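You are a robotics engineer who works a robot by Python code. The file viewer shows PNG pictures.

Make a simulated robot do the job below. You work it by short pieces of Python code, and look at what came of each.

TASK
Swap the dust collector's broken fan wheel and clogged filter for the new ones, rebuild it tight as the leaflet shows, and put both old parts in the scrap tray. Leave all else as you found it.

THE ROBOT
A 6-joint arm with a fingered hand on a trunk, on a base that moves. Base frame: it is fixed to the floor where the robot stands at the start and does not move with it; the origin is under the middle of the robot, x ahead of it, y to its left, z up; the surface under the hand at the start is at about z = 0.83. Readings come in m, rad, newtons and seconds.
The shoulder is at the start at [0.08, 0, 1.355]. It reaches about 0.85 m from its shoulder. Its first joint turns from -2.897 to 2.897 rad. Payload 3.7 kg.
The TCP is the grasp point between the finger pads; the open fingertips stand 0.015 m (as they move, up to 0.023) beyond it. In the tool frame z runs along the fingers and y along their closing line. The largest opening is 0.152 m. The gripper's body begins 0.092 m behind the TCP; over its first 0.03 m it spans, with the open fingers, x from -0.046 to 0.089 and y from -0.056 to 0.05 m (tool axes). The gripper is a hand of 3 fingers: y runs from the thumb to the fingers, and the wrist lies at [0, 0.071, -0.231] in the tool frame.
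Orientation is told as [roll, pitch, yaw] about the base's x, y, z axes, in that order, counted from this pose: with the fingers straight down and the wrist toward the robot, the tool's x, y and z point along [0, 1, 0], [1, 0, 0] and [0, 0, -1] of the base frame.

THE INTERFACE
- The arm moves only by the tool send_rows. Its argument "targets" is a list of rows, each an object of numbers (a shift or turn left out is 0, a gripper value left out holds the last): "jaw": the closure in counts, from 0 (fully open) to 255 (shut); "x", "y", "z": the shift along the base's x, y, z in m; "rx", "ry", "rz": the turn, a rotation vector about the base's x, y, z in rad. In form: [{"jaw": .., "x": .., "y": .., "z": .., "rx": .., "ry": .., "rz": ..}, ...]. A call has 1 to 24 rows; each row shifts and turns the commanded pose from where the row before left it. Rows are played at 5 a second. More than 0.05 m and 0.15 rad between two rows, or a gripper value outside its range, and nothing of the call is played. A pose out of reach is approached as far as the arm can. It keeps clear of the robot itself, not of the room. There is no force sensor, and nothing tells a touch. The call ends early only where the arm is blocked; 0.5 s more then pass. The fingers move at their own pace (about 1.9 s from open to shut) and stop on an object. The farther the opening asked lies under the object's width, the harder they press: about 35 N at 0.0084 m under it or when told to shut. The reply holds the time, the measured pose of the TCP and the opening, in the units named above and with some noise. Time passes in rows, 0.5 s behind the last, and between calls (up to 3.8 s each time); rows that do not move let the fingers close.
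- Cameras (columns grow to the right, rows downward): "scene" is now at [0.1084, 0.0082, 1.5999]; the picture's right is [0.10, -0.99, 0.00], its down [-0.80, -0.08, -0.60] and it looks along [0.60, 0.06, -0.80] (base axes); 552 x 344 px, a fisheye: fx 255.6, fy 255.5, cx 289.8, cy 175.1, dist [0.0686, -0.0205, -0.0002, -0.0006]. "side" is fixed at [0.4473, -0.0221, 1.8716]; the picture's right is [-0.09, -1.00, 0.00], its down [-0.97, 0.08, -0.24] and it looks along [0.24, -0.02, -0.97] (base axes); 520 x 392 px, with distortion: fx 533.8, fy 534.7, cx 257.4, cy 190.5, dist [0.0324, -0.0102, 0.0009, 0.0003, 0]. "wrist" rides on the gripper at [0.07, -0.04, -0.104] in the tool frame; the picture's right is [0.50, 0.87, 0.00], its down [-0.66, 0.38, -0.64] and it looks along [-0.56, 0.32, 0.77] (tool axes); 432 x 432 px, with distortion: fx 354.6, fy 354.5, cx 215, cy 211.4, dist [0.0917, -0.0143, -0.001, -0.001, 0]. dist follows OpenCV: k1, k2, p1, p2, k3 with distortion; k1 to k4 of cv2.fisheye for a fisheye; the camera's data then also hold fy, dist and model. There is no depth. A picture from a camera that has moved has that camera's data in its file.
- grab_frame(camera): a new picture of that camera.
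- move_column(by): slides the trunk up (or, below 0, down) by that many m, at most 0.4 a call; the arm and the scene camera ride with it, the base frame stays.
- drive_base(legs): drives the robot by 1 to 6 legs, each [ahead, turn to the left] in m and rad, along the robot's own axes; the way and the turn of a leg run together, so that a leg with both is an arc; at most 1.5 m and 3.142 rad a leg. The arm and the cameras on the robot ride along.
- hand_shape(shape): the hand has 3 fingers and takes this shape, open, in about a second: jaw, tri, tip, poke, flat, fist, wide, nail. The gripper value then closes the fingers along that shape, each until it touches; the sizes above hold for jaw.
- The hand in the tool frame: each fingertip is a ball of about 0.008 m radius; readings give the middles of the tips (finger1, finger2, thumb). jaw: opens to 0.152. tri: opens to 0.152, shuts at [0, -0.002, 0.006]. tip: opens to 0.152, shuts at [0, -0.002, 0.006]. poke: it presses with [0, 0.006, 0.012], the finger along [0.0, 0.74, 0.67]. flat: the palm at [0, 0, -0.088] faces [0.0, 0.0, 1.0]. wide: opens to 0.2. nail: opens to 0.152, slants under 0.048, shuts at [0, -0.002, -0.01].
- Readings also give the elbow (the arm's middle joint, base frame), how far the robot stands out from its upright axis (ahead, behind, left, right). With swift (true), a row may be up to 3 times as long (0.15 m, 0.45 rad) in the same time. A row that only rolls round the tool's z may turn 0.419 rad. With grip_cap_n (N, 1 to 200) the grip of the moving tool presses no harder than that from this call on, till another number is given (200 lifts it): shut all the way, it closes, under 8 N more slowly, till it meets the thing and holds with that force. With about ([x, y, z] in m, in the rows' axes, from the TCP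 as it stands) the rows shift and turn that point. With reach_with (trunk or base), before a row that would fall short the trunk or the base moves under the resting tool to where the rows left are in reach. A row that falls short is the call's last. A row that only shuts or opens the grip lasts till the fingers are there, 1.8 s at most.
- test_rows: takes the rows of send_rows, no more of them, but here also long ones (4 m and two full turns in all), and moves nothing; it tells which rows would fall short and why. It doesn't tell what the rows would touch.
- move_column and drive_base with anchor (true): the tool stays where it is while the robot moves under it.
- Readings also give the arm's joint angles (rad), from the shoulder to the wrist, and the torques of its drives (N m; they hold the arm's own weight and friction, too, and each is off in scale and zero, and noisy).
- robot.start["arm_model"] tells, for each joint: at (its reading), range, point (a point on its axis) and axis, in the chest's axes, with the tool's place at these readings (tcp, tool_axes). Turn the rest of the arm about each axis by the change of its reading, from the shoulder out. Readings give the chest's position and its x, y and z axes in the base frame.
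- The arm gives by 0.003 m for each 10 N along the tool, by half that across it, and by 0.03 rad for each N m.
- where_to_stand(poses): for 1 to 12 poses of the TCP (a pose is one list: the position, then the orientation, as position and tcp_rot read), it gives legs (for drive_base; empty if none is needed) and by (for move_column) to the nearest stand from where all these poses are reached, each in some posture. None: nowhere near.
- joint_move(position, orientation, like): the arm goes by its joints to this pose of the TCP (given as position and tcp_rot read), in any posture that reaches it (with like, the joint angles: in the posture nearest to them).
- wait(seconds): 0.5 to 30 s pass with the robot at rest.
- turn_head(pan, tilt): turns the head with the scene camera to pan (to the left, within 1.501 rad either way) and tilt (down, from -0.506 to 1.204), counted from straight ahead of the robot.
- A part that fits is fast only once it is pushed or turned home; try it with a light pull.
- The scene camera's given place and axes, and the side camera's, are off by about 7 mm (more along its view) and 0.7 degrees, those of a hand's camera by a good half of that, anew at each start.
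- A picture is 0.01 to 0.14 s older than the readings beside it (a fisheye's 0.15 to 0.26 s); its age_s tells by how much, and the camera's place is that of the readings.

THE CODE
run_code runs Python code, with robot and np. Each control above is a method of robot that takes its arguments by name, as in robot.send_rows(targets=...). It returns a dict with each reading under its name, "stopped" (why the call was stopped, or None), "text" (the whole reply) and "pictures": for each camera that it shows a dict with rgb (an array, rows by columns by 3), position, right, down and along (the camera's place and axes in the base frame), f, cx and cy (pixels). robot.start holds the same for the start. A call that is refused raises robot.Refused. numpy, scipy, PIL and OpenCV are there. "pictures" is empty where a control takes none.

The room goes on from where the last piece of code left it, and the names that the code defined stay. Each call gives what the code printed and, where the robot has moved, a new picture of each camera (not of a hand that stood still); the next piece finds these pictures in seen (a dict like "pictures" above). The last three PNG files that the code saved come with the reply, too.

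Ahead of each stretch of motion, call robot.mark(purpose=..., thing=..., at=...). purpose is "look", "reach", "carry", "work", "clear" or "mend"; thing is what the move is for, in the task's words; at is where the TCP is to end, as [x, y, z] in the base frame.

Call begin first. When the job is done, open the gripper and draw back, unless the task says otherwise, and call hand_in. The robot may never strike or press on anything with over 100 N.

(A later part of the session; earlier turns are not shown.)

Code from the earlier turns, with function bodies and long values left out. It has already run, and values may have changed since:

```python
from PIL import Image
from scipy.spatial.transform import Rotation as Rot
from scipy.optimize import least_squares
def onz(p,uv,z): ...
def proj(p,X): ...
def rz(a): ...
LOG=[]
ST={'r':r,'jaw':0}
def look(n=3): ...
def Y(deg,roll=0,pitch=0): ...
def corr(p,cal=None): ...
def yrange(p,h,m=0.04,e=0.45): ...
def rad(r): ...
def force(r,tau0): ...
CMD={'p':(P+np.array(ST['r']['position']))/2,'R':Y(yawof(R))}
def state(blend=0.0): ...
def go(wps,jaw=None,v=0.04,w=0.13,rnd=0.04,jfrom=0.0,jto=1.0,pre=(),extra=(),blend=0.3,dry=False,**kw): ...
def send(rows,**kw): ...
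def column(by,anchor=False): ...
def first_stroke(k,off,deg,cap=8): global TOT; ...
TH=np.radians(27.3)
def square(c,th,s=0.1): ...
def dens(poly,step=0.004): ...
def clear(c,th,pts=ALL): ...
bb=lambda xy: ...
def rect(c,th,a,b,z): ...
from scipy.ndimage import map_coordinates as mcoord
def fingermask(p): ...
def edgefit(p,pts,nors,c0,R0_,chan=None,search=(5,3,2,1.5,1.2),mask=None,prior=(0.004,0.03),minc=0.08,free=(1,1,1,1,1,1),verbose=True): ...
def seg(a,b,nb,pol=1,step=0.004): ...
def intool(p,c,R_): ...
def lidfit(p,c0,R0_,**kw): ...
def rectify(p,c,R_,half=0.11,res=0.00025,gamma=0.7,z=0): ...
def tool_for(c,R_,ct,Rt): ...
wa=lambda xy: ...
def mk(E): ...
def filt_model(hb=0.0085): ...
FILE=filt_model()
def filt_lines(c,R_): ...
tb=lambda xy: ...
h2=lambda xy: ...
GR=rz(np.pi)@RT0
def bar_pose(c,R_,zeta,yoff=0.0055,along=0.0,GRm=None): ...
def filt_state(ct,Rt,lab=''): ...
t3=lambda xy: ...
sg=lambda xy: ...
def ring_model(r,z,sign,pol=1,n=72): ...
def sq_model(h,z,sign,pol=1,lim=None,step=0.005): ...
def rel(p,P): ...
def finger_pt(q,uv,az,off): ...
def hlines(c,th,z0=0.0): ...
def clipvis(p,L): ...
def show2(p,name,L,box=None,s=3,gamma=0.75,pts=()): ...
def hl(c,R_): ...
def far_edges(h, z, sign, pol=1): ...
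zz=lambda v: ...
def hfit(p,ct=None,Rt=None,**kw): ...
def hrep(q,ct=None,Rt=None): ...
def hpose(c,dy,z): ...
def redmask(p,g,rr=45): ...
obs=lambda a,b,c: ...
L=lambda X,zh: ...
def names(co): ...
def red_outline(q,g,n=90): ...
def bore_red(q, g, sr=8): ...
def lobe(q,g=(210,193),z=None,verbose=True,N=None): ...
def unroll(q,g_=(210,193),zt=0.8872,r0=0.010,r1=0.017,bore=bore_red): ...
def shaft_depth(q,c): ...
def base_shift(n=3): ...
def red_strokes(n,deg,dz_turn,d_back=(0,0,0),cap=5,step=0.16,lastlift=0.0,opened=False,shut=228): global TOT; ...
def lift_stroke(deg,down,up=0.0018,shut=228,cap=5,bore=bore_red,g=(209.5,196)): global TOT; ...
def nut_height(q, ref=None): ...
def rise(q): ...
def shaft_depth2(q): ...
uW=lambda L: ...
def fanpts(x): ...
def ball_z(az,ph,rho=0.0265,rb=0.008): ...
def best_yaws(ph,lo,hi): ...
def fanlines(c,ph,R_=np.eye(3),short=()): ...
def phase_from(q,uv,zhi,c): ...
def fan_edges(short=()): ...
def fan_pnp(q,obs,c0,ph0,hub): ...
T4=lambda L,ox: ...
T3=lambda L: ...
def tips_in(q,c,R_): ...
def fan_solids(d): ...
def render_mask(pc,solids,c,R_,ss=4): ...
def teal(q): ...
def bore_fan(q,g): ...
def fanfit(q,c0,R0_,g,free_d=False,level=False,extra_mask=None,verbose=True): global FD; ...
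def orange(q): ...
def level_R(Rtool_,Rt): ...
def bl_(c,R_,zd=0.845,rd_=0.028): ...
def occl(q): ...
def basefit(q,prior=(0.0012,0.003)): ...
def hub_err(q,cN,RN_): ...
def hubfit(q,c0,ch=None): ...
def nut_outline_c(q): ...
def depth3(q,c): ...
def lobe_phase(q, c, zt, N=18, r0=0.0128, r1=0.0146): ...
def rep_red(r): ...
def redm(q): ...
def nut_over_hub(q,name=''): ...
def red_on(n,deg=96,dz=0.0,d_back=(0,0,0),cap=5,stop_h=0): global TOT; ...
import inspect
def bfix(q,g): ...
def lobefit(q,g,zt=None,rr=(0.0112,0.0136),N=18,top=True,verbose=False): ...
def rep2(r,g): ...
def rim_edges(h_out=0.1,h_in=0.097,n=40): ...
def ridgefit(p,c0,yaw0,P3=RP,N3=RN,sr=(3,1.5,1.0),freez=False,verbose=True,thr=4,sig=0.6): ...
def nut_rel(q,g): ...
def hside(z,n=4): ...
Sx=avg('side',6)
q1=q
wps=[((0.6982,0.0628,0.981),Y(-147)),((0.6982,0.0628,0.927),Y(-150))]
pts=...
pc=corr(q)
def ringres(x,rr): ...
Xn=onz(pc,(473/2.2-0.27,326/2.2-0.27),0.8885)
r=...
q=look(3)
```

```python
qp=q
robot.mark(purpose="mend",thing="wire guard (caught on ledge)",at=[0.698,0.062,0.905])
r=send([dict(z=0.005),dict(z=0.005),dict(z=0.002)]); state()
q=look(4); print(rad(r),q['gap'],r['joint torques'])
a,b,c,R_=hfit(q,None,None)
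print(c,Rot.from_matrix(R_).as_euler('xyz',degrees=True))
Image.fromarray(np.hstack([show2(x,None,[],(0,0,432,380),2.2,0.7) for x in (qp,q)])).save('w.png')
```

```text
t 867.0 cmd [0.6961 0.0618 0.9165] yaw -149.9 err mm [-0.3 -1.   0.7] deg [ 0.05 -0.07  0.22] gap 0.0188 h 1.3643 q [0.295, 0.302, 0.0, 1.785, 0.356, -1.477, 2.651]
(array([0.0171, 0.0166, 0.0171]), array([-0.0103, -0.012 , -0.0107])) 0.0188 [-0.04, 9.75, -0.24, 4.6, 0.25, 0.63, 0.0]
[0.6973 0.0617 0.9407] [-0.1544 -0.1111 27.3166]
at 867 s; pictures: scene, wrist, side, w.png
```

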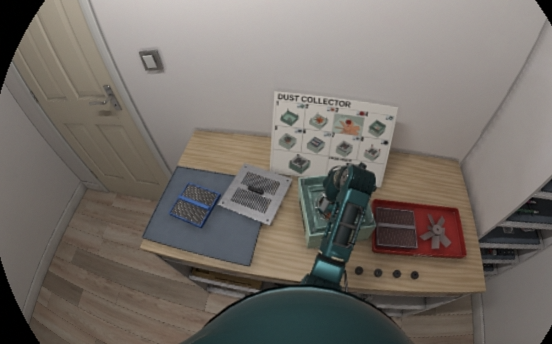

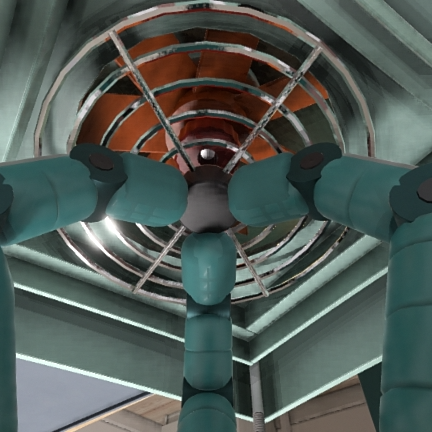

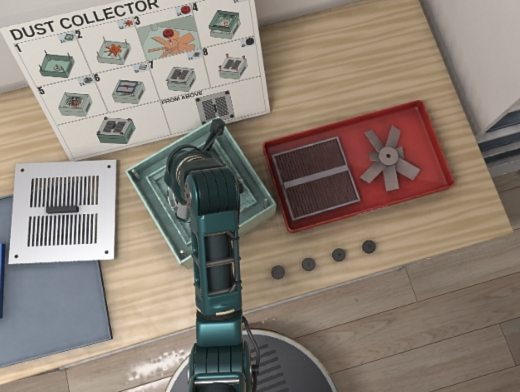

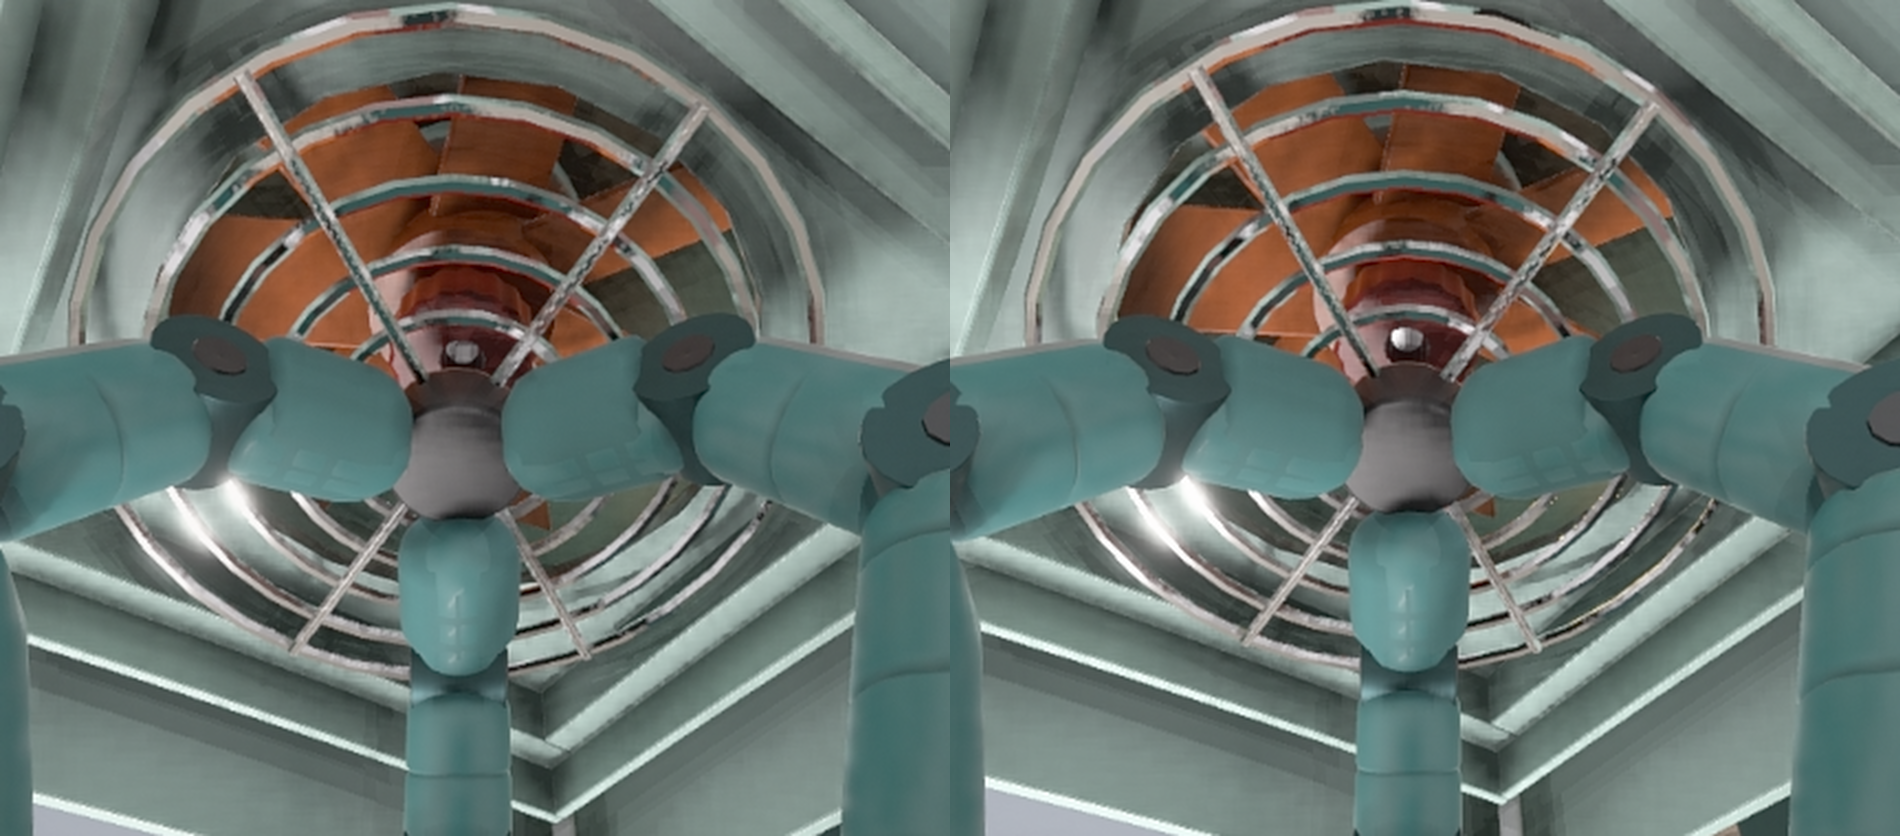

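```python
pcS=corr(Sx); G=Sx['fl'].mean(2).astype(np.float32); c0_=np.array([151.5,300.8]); E=[]
for t in np.linspace(0,2*np.pi,120,endpoint=False):
    rr=np.arange(29.5,36,0.05); v=mcoord(G,[c0_[1]+rr*np.sin(t),c0_[0]+rr*np.cos(t)],order=3); k=v.argmin()
    if 0<k<len(rr)-1 and np.median(v)-v[k]>8: E.append(onz(pcS,c0_+rr[k]*np.array([np.cos(t),np.sin(t)]),0.832))
E=np.array(E); s=least_squares(lambda x:(np.hypot(*(E[:,:2]-x[:2]).T)-x[2])*1000,[0.511,0.175,0.06],loss='soft_l1',f_scale=0.3); print('side: ring',s.x,len(E),np.median(np.abs(s.fun)))
pts2=np.array([(1034,300),(1046,232),(1090,160),(1195,68),(1290,27),(1400,10),(1530,35),(1652,103),(1735,200),(1768,300),(1720,510),(1650,585),(1537,650),(1246,642),(1140,570),(1075,505)])-[950,0]; pts2=pts2/2.2-0.27
pc=corr(q); pts=pts2
def ringres2(x,rr):
    R_=Rot.from_rotvec([x[3],x[4],0]).as_matrix(); A=np.linspace(0,2*np.pi,720); C=x[:3]+(np.c_[np.cos(A),np.sin(A),0*A]*rr)@R_.T; u=proj(pc,C)
    d=np.linalg.norm(u[None]-pts[:,None],axis=2); k=d.argmin(1); t=u[(k+1)%720]-u[k-1]; t/=np.linalg.norm(t,axis=1)[:,None]; e=pts-u[k]
    kn=proj(pc,(x[:3]+R_@[0,0,0.0105])[None])[0]-(207.5,208)
    return np.r_[e[:,0]*t[:,1]-e[:,1]*t[:,0],kn*0.5]
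for rr in (0.06,0.061,0.062,0.063):
    s=least_squares(ringres2,np.r_[q['P']-[0,0,0.004],0,0],args=(rr,),x_scale=0.001); print(rr,s.x[:3].round(4),np.degrees(s.x[3:]).round(1),np.abs(s.fun).mean().round(2))
print('P',q['P'],'nut',onz(pc,((1406-950)/2.2-0.27,344/2.2-0.27),0.8885))
ims=[]
for i in (121,):
    x=LOG[i]; print(x['P']); show2(x,'w.png',hl(np.array([0.698,0.0625,0.9405]),rz(TH)),(0,0,432,380),2.5,0.7)
show2(q,'w2.png',hl(c,R_),(0,0,432,380),3,0.7)
```

```text
side: ring [0.5124 0.1763 0.0606] 108 0.16250581313406037
0.06 [0.6969 0.0617 0.9134] [4.3 4.5] 0.65
0.061 [0.6958 0.0624 0.9116] [4.3 4.5] 0.65
0.062 [0.6946 0.0631 0.9099] [4.3 4.5] 0.65
0.063 [0.6935 0.0638 0.9081] [4.3 4.5] 0.65
P [0.6957 0.0613 0.9176] nut [0.6986 0.0613 0.8885]
[0.6976 0.061  0.9542]
at 867 s; pictures: w.png, w2.png
```

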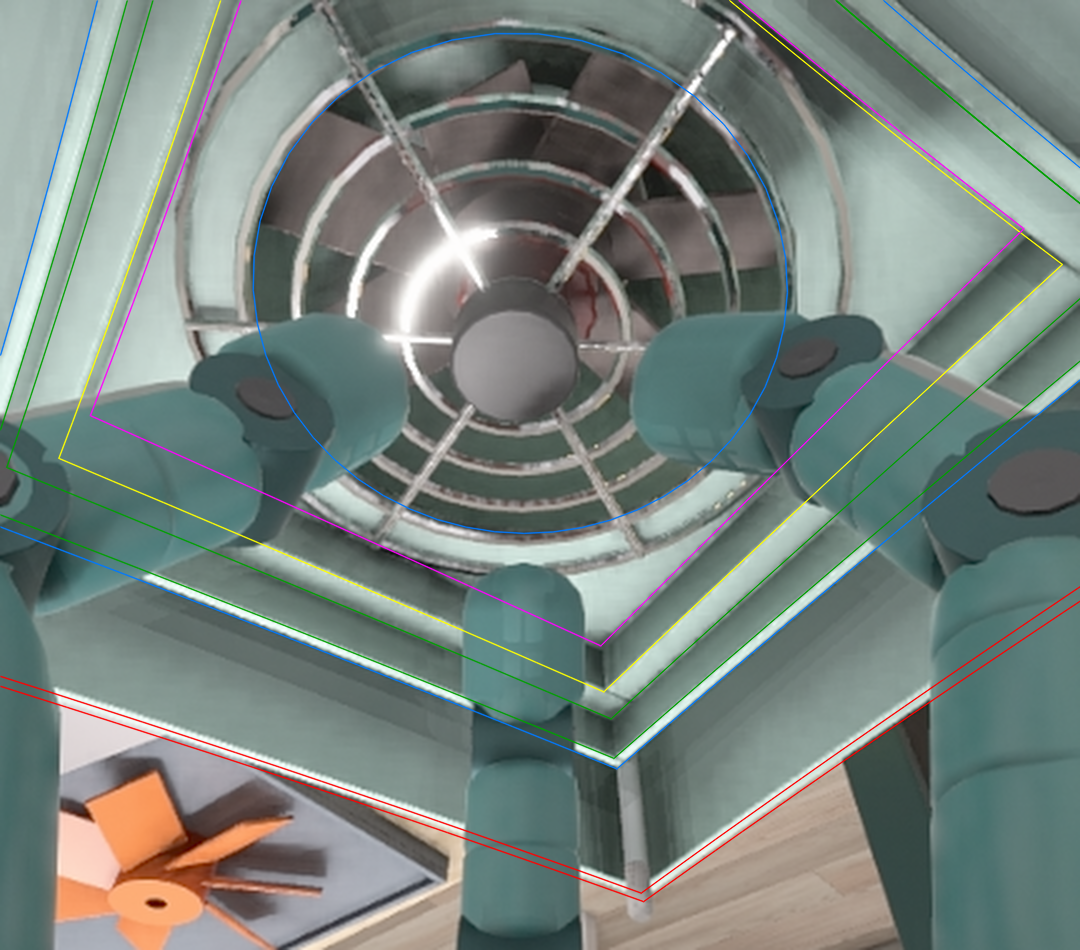

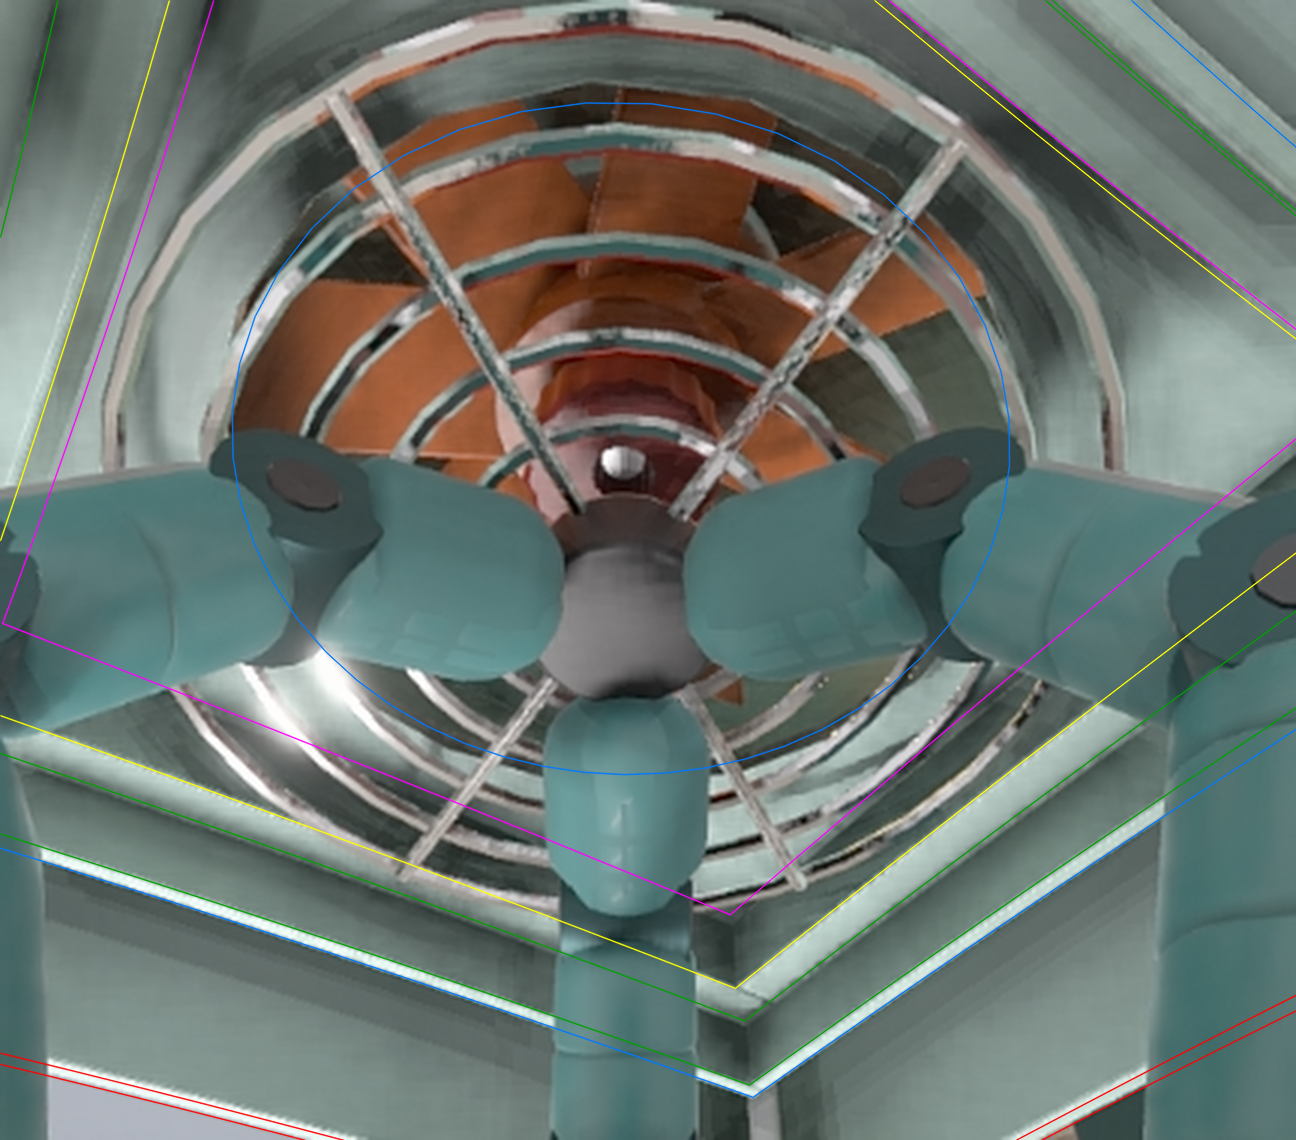

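```python
tauG=np.array(ST['r']['joint torques'])
r=send([dict(x=0.0011,y=-0.0007),dict(x=0.001,y=-0.0006),dict(z=-0.0015),dict(z=-0.002),dict(z=-0.001)]); state()
q=look(4); print(rad(r),q['gap'],r['joint torques'],force(r,tauG)[0].round(1))
a,b,c,R_=hfit(q,None,None); print(c)
show2(q,'w2.png',hl(c,R_),(0,0,432,380),3,0.7)
```

```text
t 868.5 cmd [0.6982 0.0605 0.912 ] yaw -149.9 err mm [ 0.1 -0.9  0.8] deg [ 0.   -0.12  0.19] gap 0.0186 h 1.3644 q [0.298, 0.304, 0.0, 1.761, 0.36, -1.456, 2.641]
(array([0.0171, 0.0165, 0.0171]), array([-0.0103, -0.0093, -0.0107])) 0.0186 [-0.11, 8.95, 0.1, 4.75, 0.37, 0.68, -0.05] [ 0.4  0.2 -0.7]
[0.6978 0.0636 0.9409]
at 868 s; pictures: scene, wrist, side, w2.png
```

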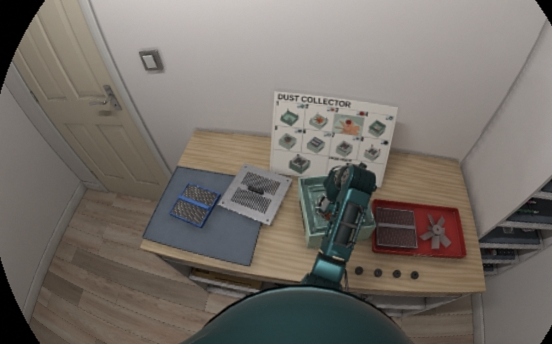

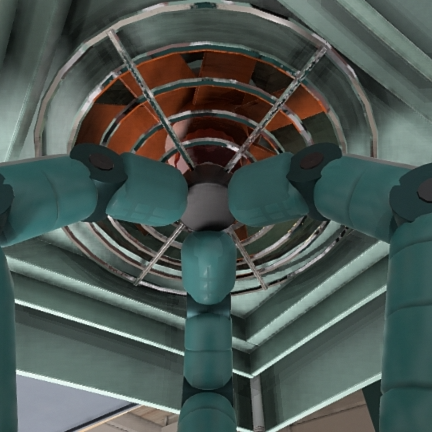

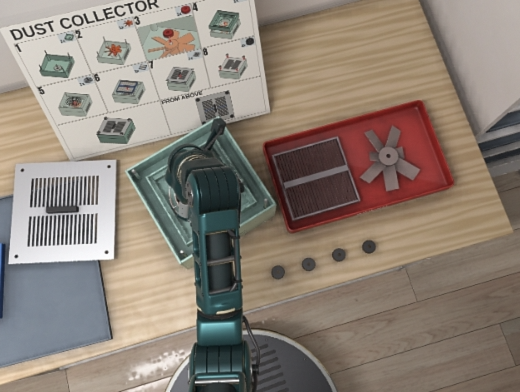

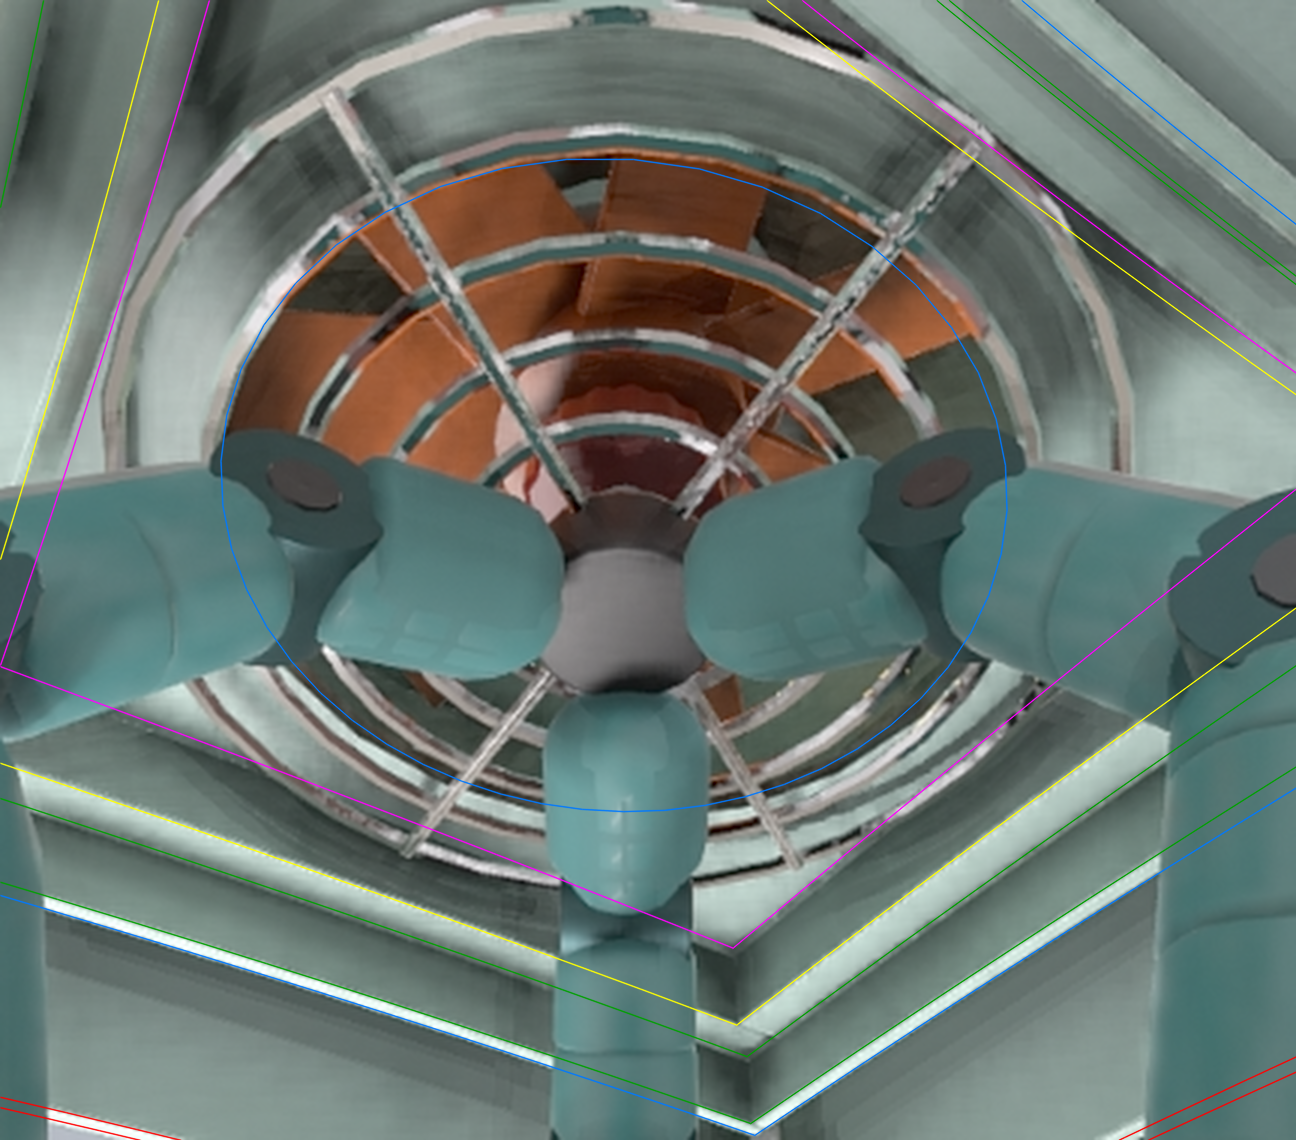

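```python
robot.mark(purpose="carry",thing="wire guard",at=[0.698,0.0605,0.9055])
r=send([dict(z=-0.002),dict(z=-0.003),dict(z=-0.0015)]); state()
q=look(4); print(rad(r),q['gap'],r['joint torques'],force(r,tauG)[0].round(1))
a,b,c,R_=hfit(q,None,None); print(c)
show2(q,'w2.png',hl(c,R_),(0,0,432,380),3,0.7)
```

```text
t 869.6 cmd [0.6982 0.0605 0.9055] yaw -149.9 err mm [-0.   0.   3.6] deg [ 0.03 -0.38  0.12] gap 0.0186 h 1.3663 q [0.298, 0.298, 0.0, 1.756, 0.36, -1.442, 2.634]
(array([0.017 , 0.0165, 0.0171]), array([-0.011 , -0.0093, -0.0107])) 0.0186 [0.29, 6.82, -0.57, 3.46, 0.11, 0.55, -0.08] [ 1.  -0.3 -5.4]
[0.6982 0.0641 0.9401]
at 870 s; pictures: scene, wrist, side, w2.png
```

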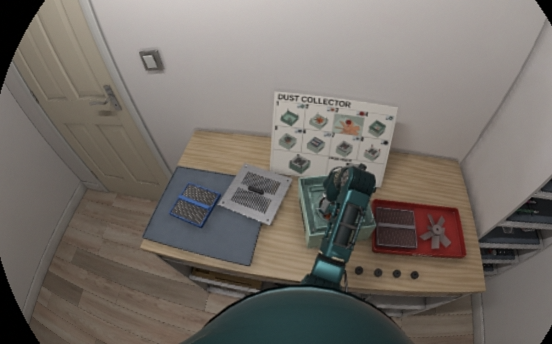

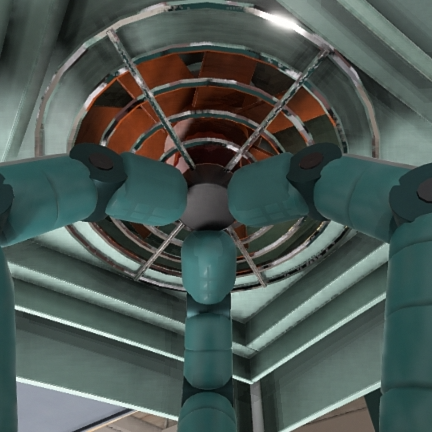

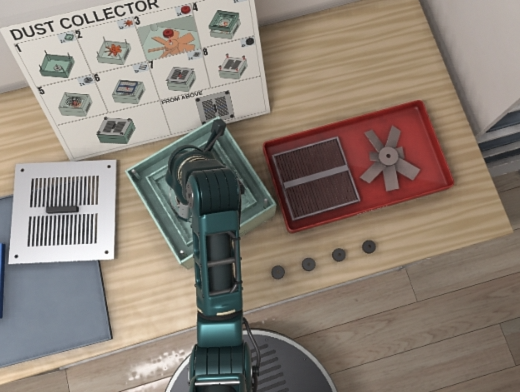

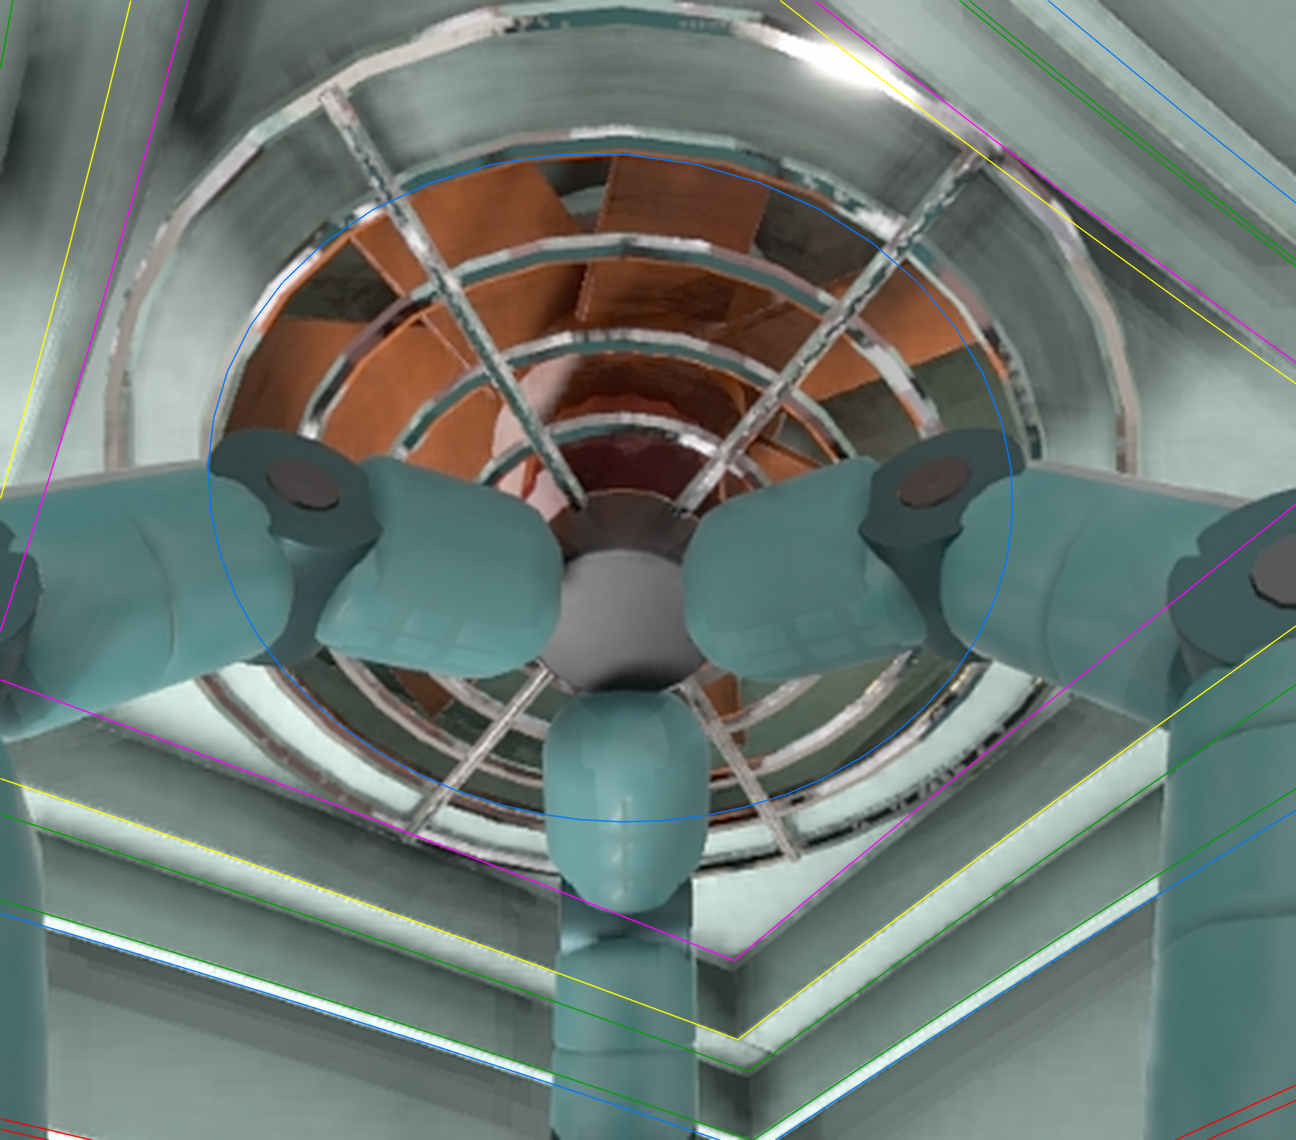

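```python
robot.mark(purpose="clear",thing="wire guard",at=[0.698,0.061,0.955])
send([dict(z=0.002),dict(jaw=180),dict(z=0.004),dict(z=0.01),dict(z=0.012)],grip_cap_n=10)
column(0.022)
q=look(4); a,b,c,R_=hfit(q,None,None); print(c)
Image.fromarray(np.hstack([show2(x,None,[],(0,0,432,340),2.1,0.7) for x in (LOG[121],q)])).save('w.png')
for h in (1.36,1.385,1.40):
    print(h,[yrange(p,h,m=0.02,e=0.4) for p in [(0.576,0.524,0.856),(0.576,0.524,0.99),(0.698,0.062,0.99),(0.698,0.062,0.934)]])
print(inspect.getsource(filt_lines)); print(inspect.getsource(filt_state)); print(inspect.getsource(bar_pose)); print(type(FILE),GR if not isinstance(GR,dict) else GR.keys())
```

```text
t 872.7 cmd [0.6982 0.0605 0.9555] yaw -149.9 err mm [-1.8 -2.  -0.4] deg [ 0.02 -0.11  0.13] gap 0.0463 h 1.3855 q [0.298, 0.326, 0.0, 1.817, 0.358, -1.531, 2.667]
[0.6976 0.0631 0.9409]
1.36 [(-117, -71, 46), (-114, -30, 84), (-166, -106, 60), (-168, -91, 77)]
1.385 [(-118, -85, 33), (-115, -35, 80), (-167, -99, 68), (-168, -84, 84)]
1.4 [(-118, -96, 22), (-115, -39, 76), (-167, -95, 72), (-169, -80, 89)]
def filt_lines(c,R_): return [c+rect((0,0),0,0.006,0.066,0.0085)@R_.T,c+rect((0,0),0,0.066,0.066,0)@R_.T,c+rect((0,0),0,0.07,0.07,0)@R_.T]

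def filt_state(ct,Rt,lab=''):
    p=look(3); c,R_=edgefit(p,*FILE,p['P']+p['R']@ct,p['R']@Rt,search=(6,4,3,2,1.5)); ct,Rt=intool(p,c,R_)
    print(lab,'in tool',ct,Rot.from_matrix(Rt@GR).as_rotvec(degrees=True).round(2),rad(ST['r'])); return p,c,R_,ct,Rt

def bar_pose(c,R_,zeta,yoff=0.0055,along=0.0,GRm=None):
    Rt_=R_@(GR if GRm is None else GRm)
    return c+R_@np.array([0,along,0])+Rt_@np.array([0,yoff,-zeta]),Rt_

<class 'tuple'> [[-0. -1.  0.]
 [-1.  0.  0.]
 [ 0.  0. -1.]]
at 873 s; pictures: scene, wrist, side, w.png
```

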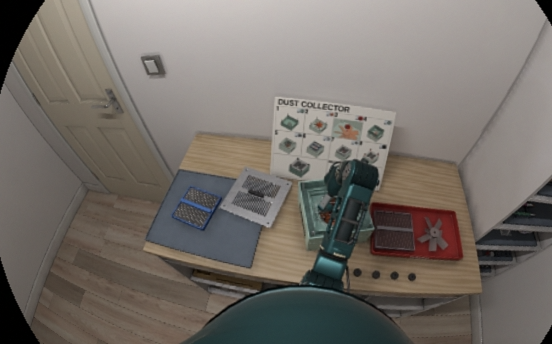

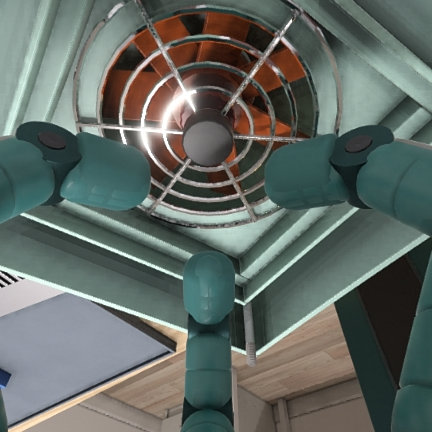

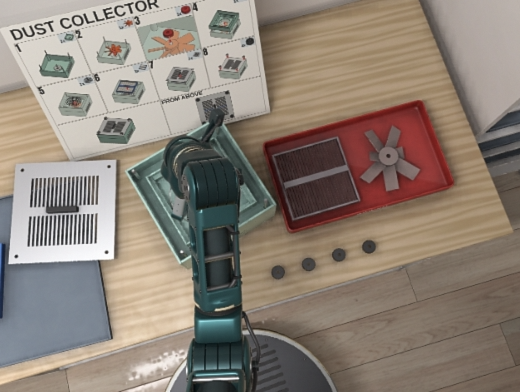

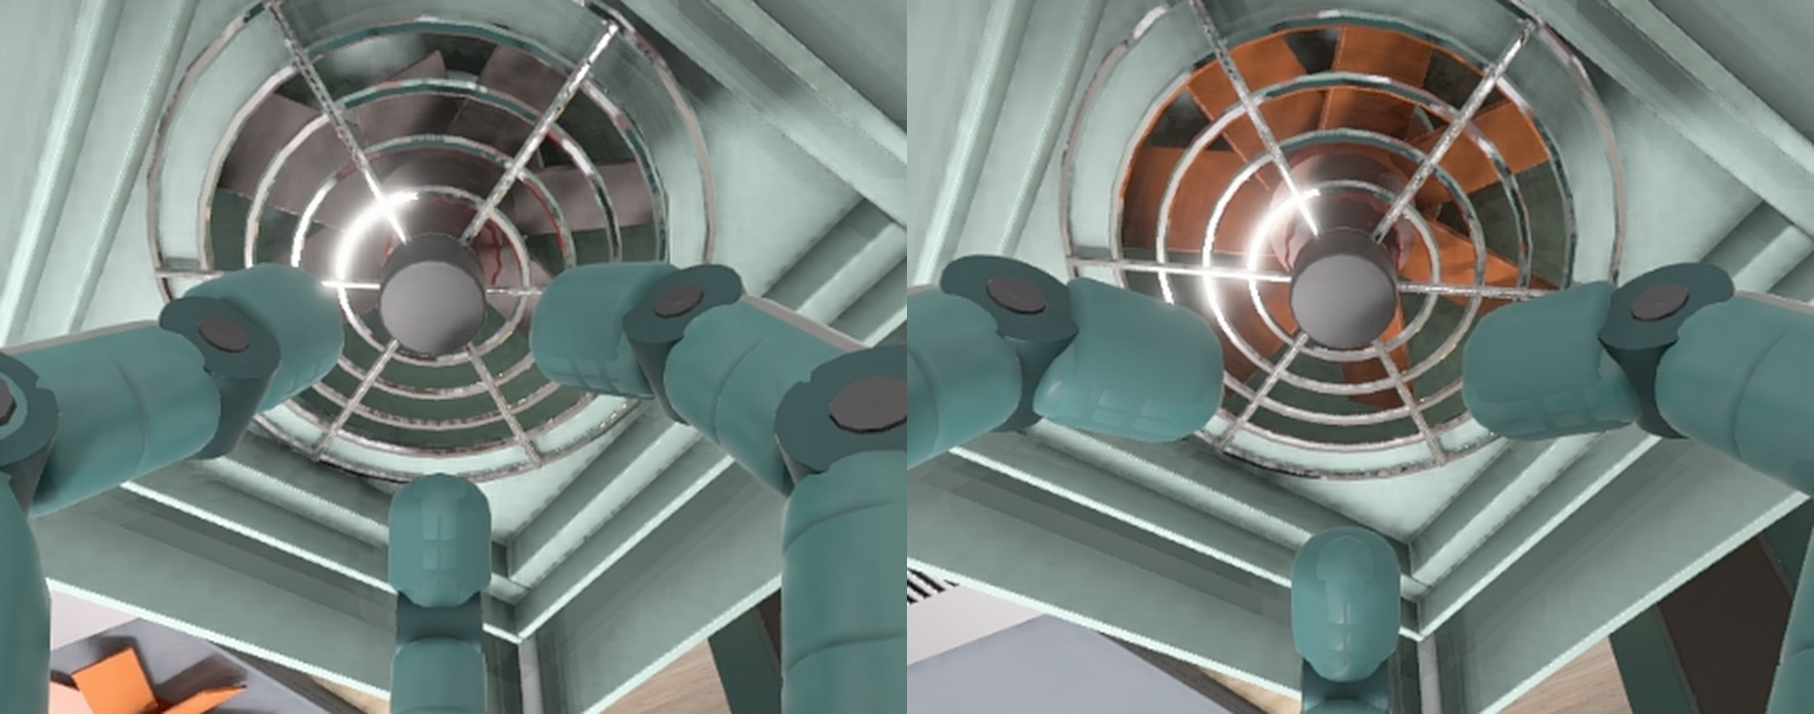

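```python
robot.mark(purpose="reach",thing="new filter",at=[0.581,0.524,0.853])
wps=[((0.696,0.068,0.988),Y(-146)),((0.64,0.29,0.985),Y(-122)),((0.581,0.524,0.935),Y(-113)),((0.581,0.524,0.893),Y(-115))]
go(wps,jaw=184,rnd=0.04)
q=look(4)
cF0=np.array([0.576,0.524,0.8515]); c,R_=edgefit(q,*FILE,cF0,rz(np.radians(-0.5)),search=(7,5,3,2,1.5))
show2(q,'w.png',filt_lines(c,R_),(0,0,432,432),2.4,0.8)
```

```text
t 876.5 cmd [0.581 0.524 0.893] yaw -115.0 err mm [-0.7  1.   0.9] deg [-0.28  0.    0.22] gap 0.0425 h 1.3854 q [-0.703, 0.721, 0.0, 0.881, 0.145, -0.922, 2.911]
edges 90 of 91 med 0.2 c [0.5744 0.5243 0.8525] rpy [ 0.15 -0.32 -0.44]
at 876 s; pictures: scene, wrist, side, w.png
```

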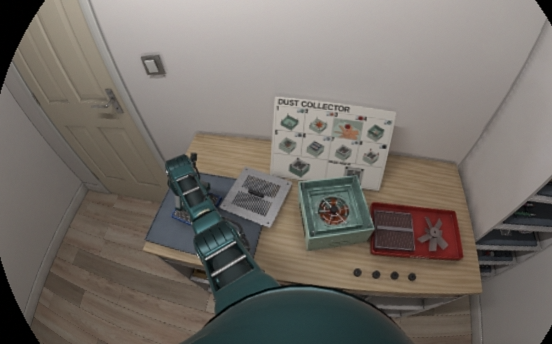

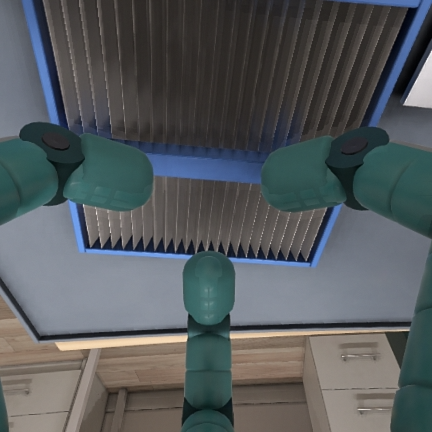

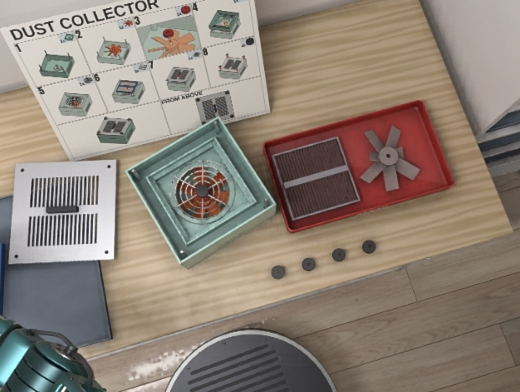

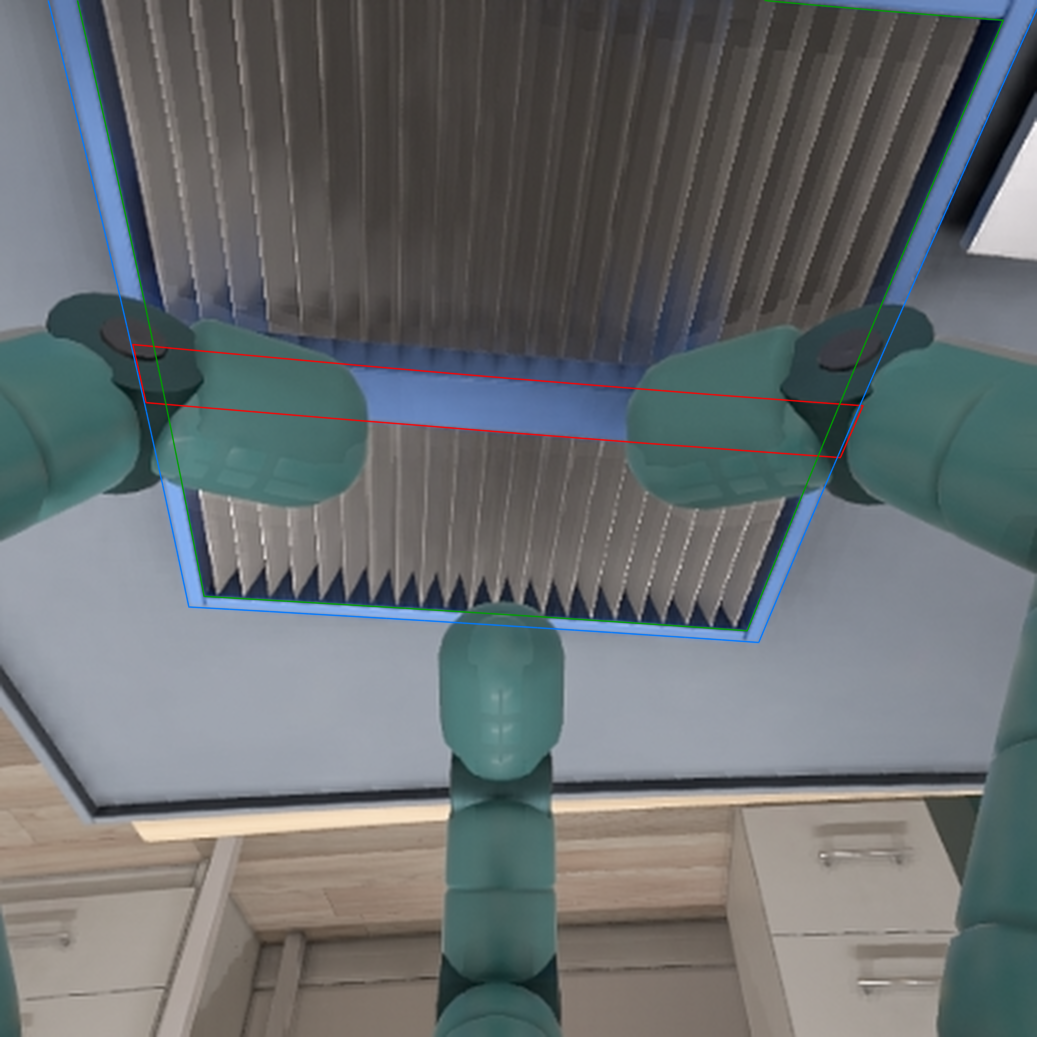

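```python
tgt=c+np.array([0.0048,0,0.004]); d=tgt-q['P']; print(d)
go([(tuple(CMD['p']+d),Y(-117.5))],v=0.015,blend=0)
q=look(4); tauF=np.array(ST['r']['joint torques'])
c,R_=edgefit(q,*FILE,c,R_,search=(4,3,2,1.5)); print('rel',(c-q['P']).round(4),rad(ST['r']))
show2(q,'w.png',filt_lines(c,R_),(0,0,432,432),2.4,0.8)
```

```text
[-0.0015 -0.0008 -0.0376]
t 877.8 cmd [0.5793 0.5235 0.8557] yaw -117.5 err mm [1.  1.1 1.2] deg [ 0.12 -0.01 -0.16] gap 0.0425 h 1.3854 q [-0.71, 0.738, 0.0, 0.698, 0.12, -0.744, 2.955]
edges 84 of 125 med 0.27 c [0.5752 0.5252 0.8527] rpy [ 0.09 -0.34 -0.43]
rel [-0.0051  0.     -0.0042] (array([0.0292, 0.0303, 0.0302]), array([-0.0103, -0.01  , -0.0097]))
at 878 s; pictures: scene, wrist, side, w.png
```

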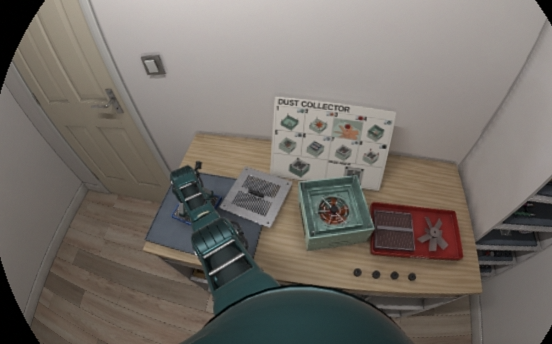

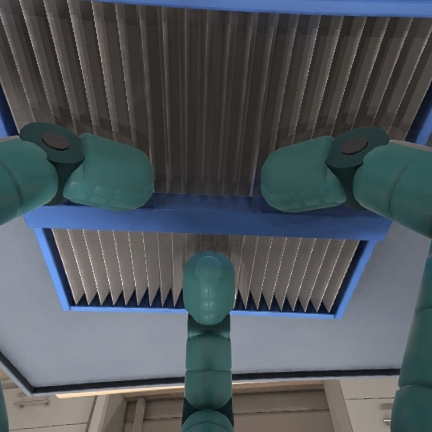

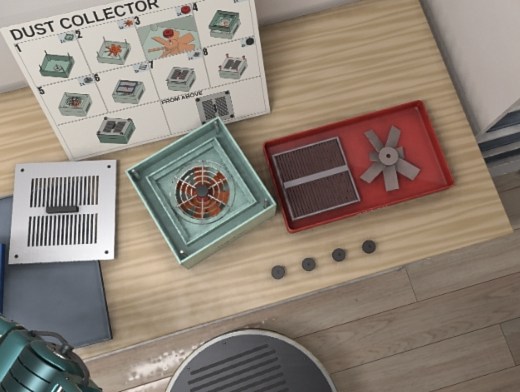

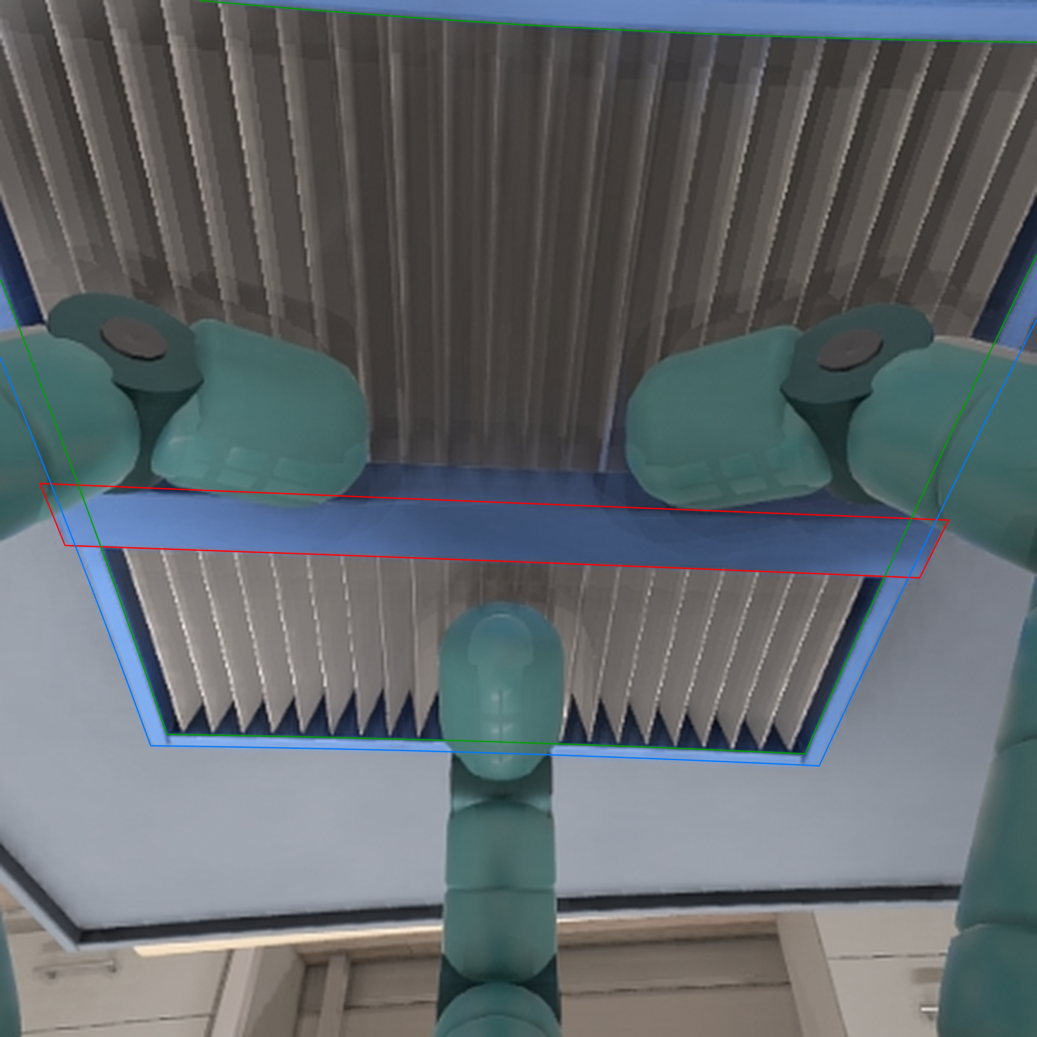

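```python
r=send([dict(z=-0.002,jaw=190),dict(z=-0.002),dict(z=0.0)]); state(); q=look(3)
c,R_=edgefit(q,*FILE,c,R_,search=(4,3,2,1.5)); print('rel',(c-q['P']).round(4),rad(r),force(r,tauF)[0].round(1))
```

```text
t 878.6 cmd [0.5793 0.5235 0.8517] yaw -117.5 err mm [0.2 0.8 0.5] deg [ 0.1  -0.13 -0.11] gap 0.0379 h 1.3854 q [-0.71, 0.747, 0.0, 0.663, 0.124, -0.717, 2.95]
edges 82 of 134 med 0.23 c [0.5757 0.5261 0.8529] rpy [-0.07 -0.87 -0.43]
rel [-0.0043  0.0012  0.0013] (array([0.0267, 0.0275, 0.0282]), array([-0.01  , -0.0093, -0.0093])) [-0.2  0.1  1.4]
at 879 s; pictures: scene, wrist, side
```

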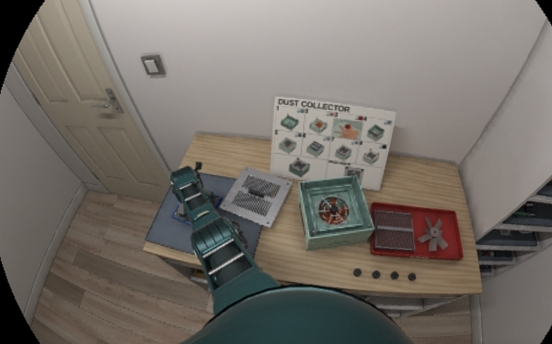

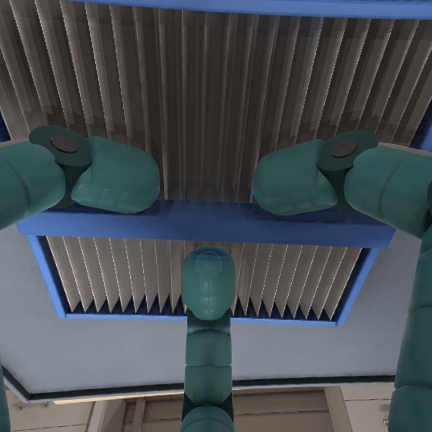

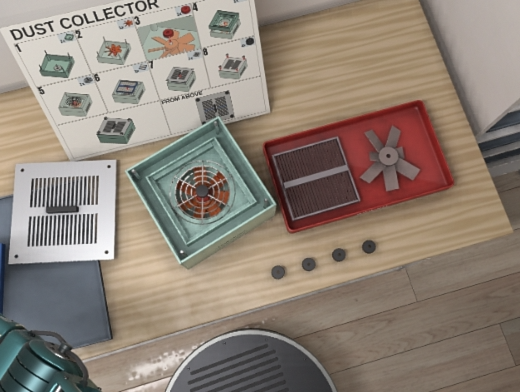

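```python
r=send([dict(z=-0.0015),dict(z=0.0)]); state(); q=look(3)
c,R_=edgefit(q,*FILE,c,R_,search=(4,3,2,1.5)); print('rel',(c-q['P']).round(4),rad(r),force(r,tauF)[0].round(1))
```

```text
t 879.0 cmd [0.5793 0.5235 0.8502] yaw -117.5 err mm [0.4 1.2 1.6] deg [ 0.19 -0.17 -0.11] gap 0.0377 h 1.3855 q [-0.71, 0.75, 0.0, 0.653, 0.124, -0.71, 2.95]
edges 94 of 137 med 0.29 c [0.5752 0.5251 0.8521] rpy [ 0.02 -0.37 -0.51]
rel [-0.005  -0.0002  0.0008] (array([0.0267, 0.0277, 0.0282]), array([-0.0103, -0.0099, -0.0093])) [ 0. -0.  0.]
at 879 s; pictures: scene, wrist, side
```

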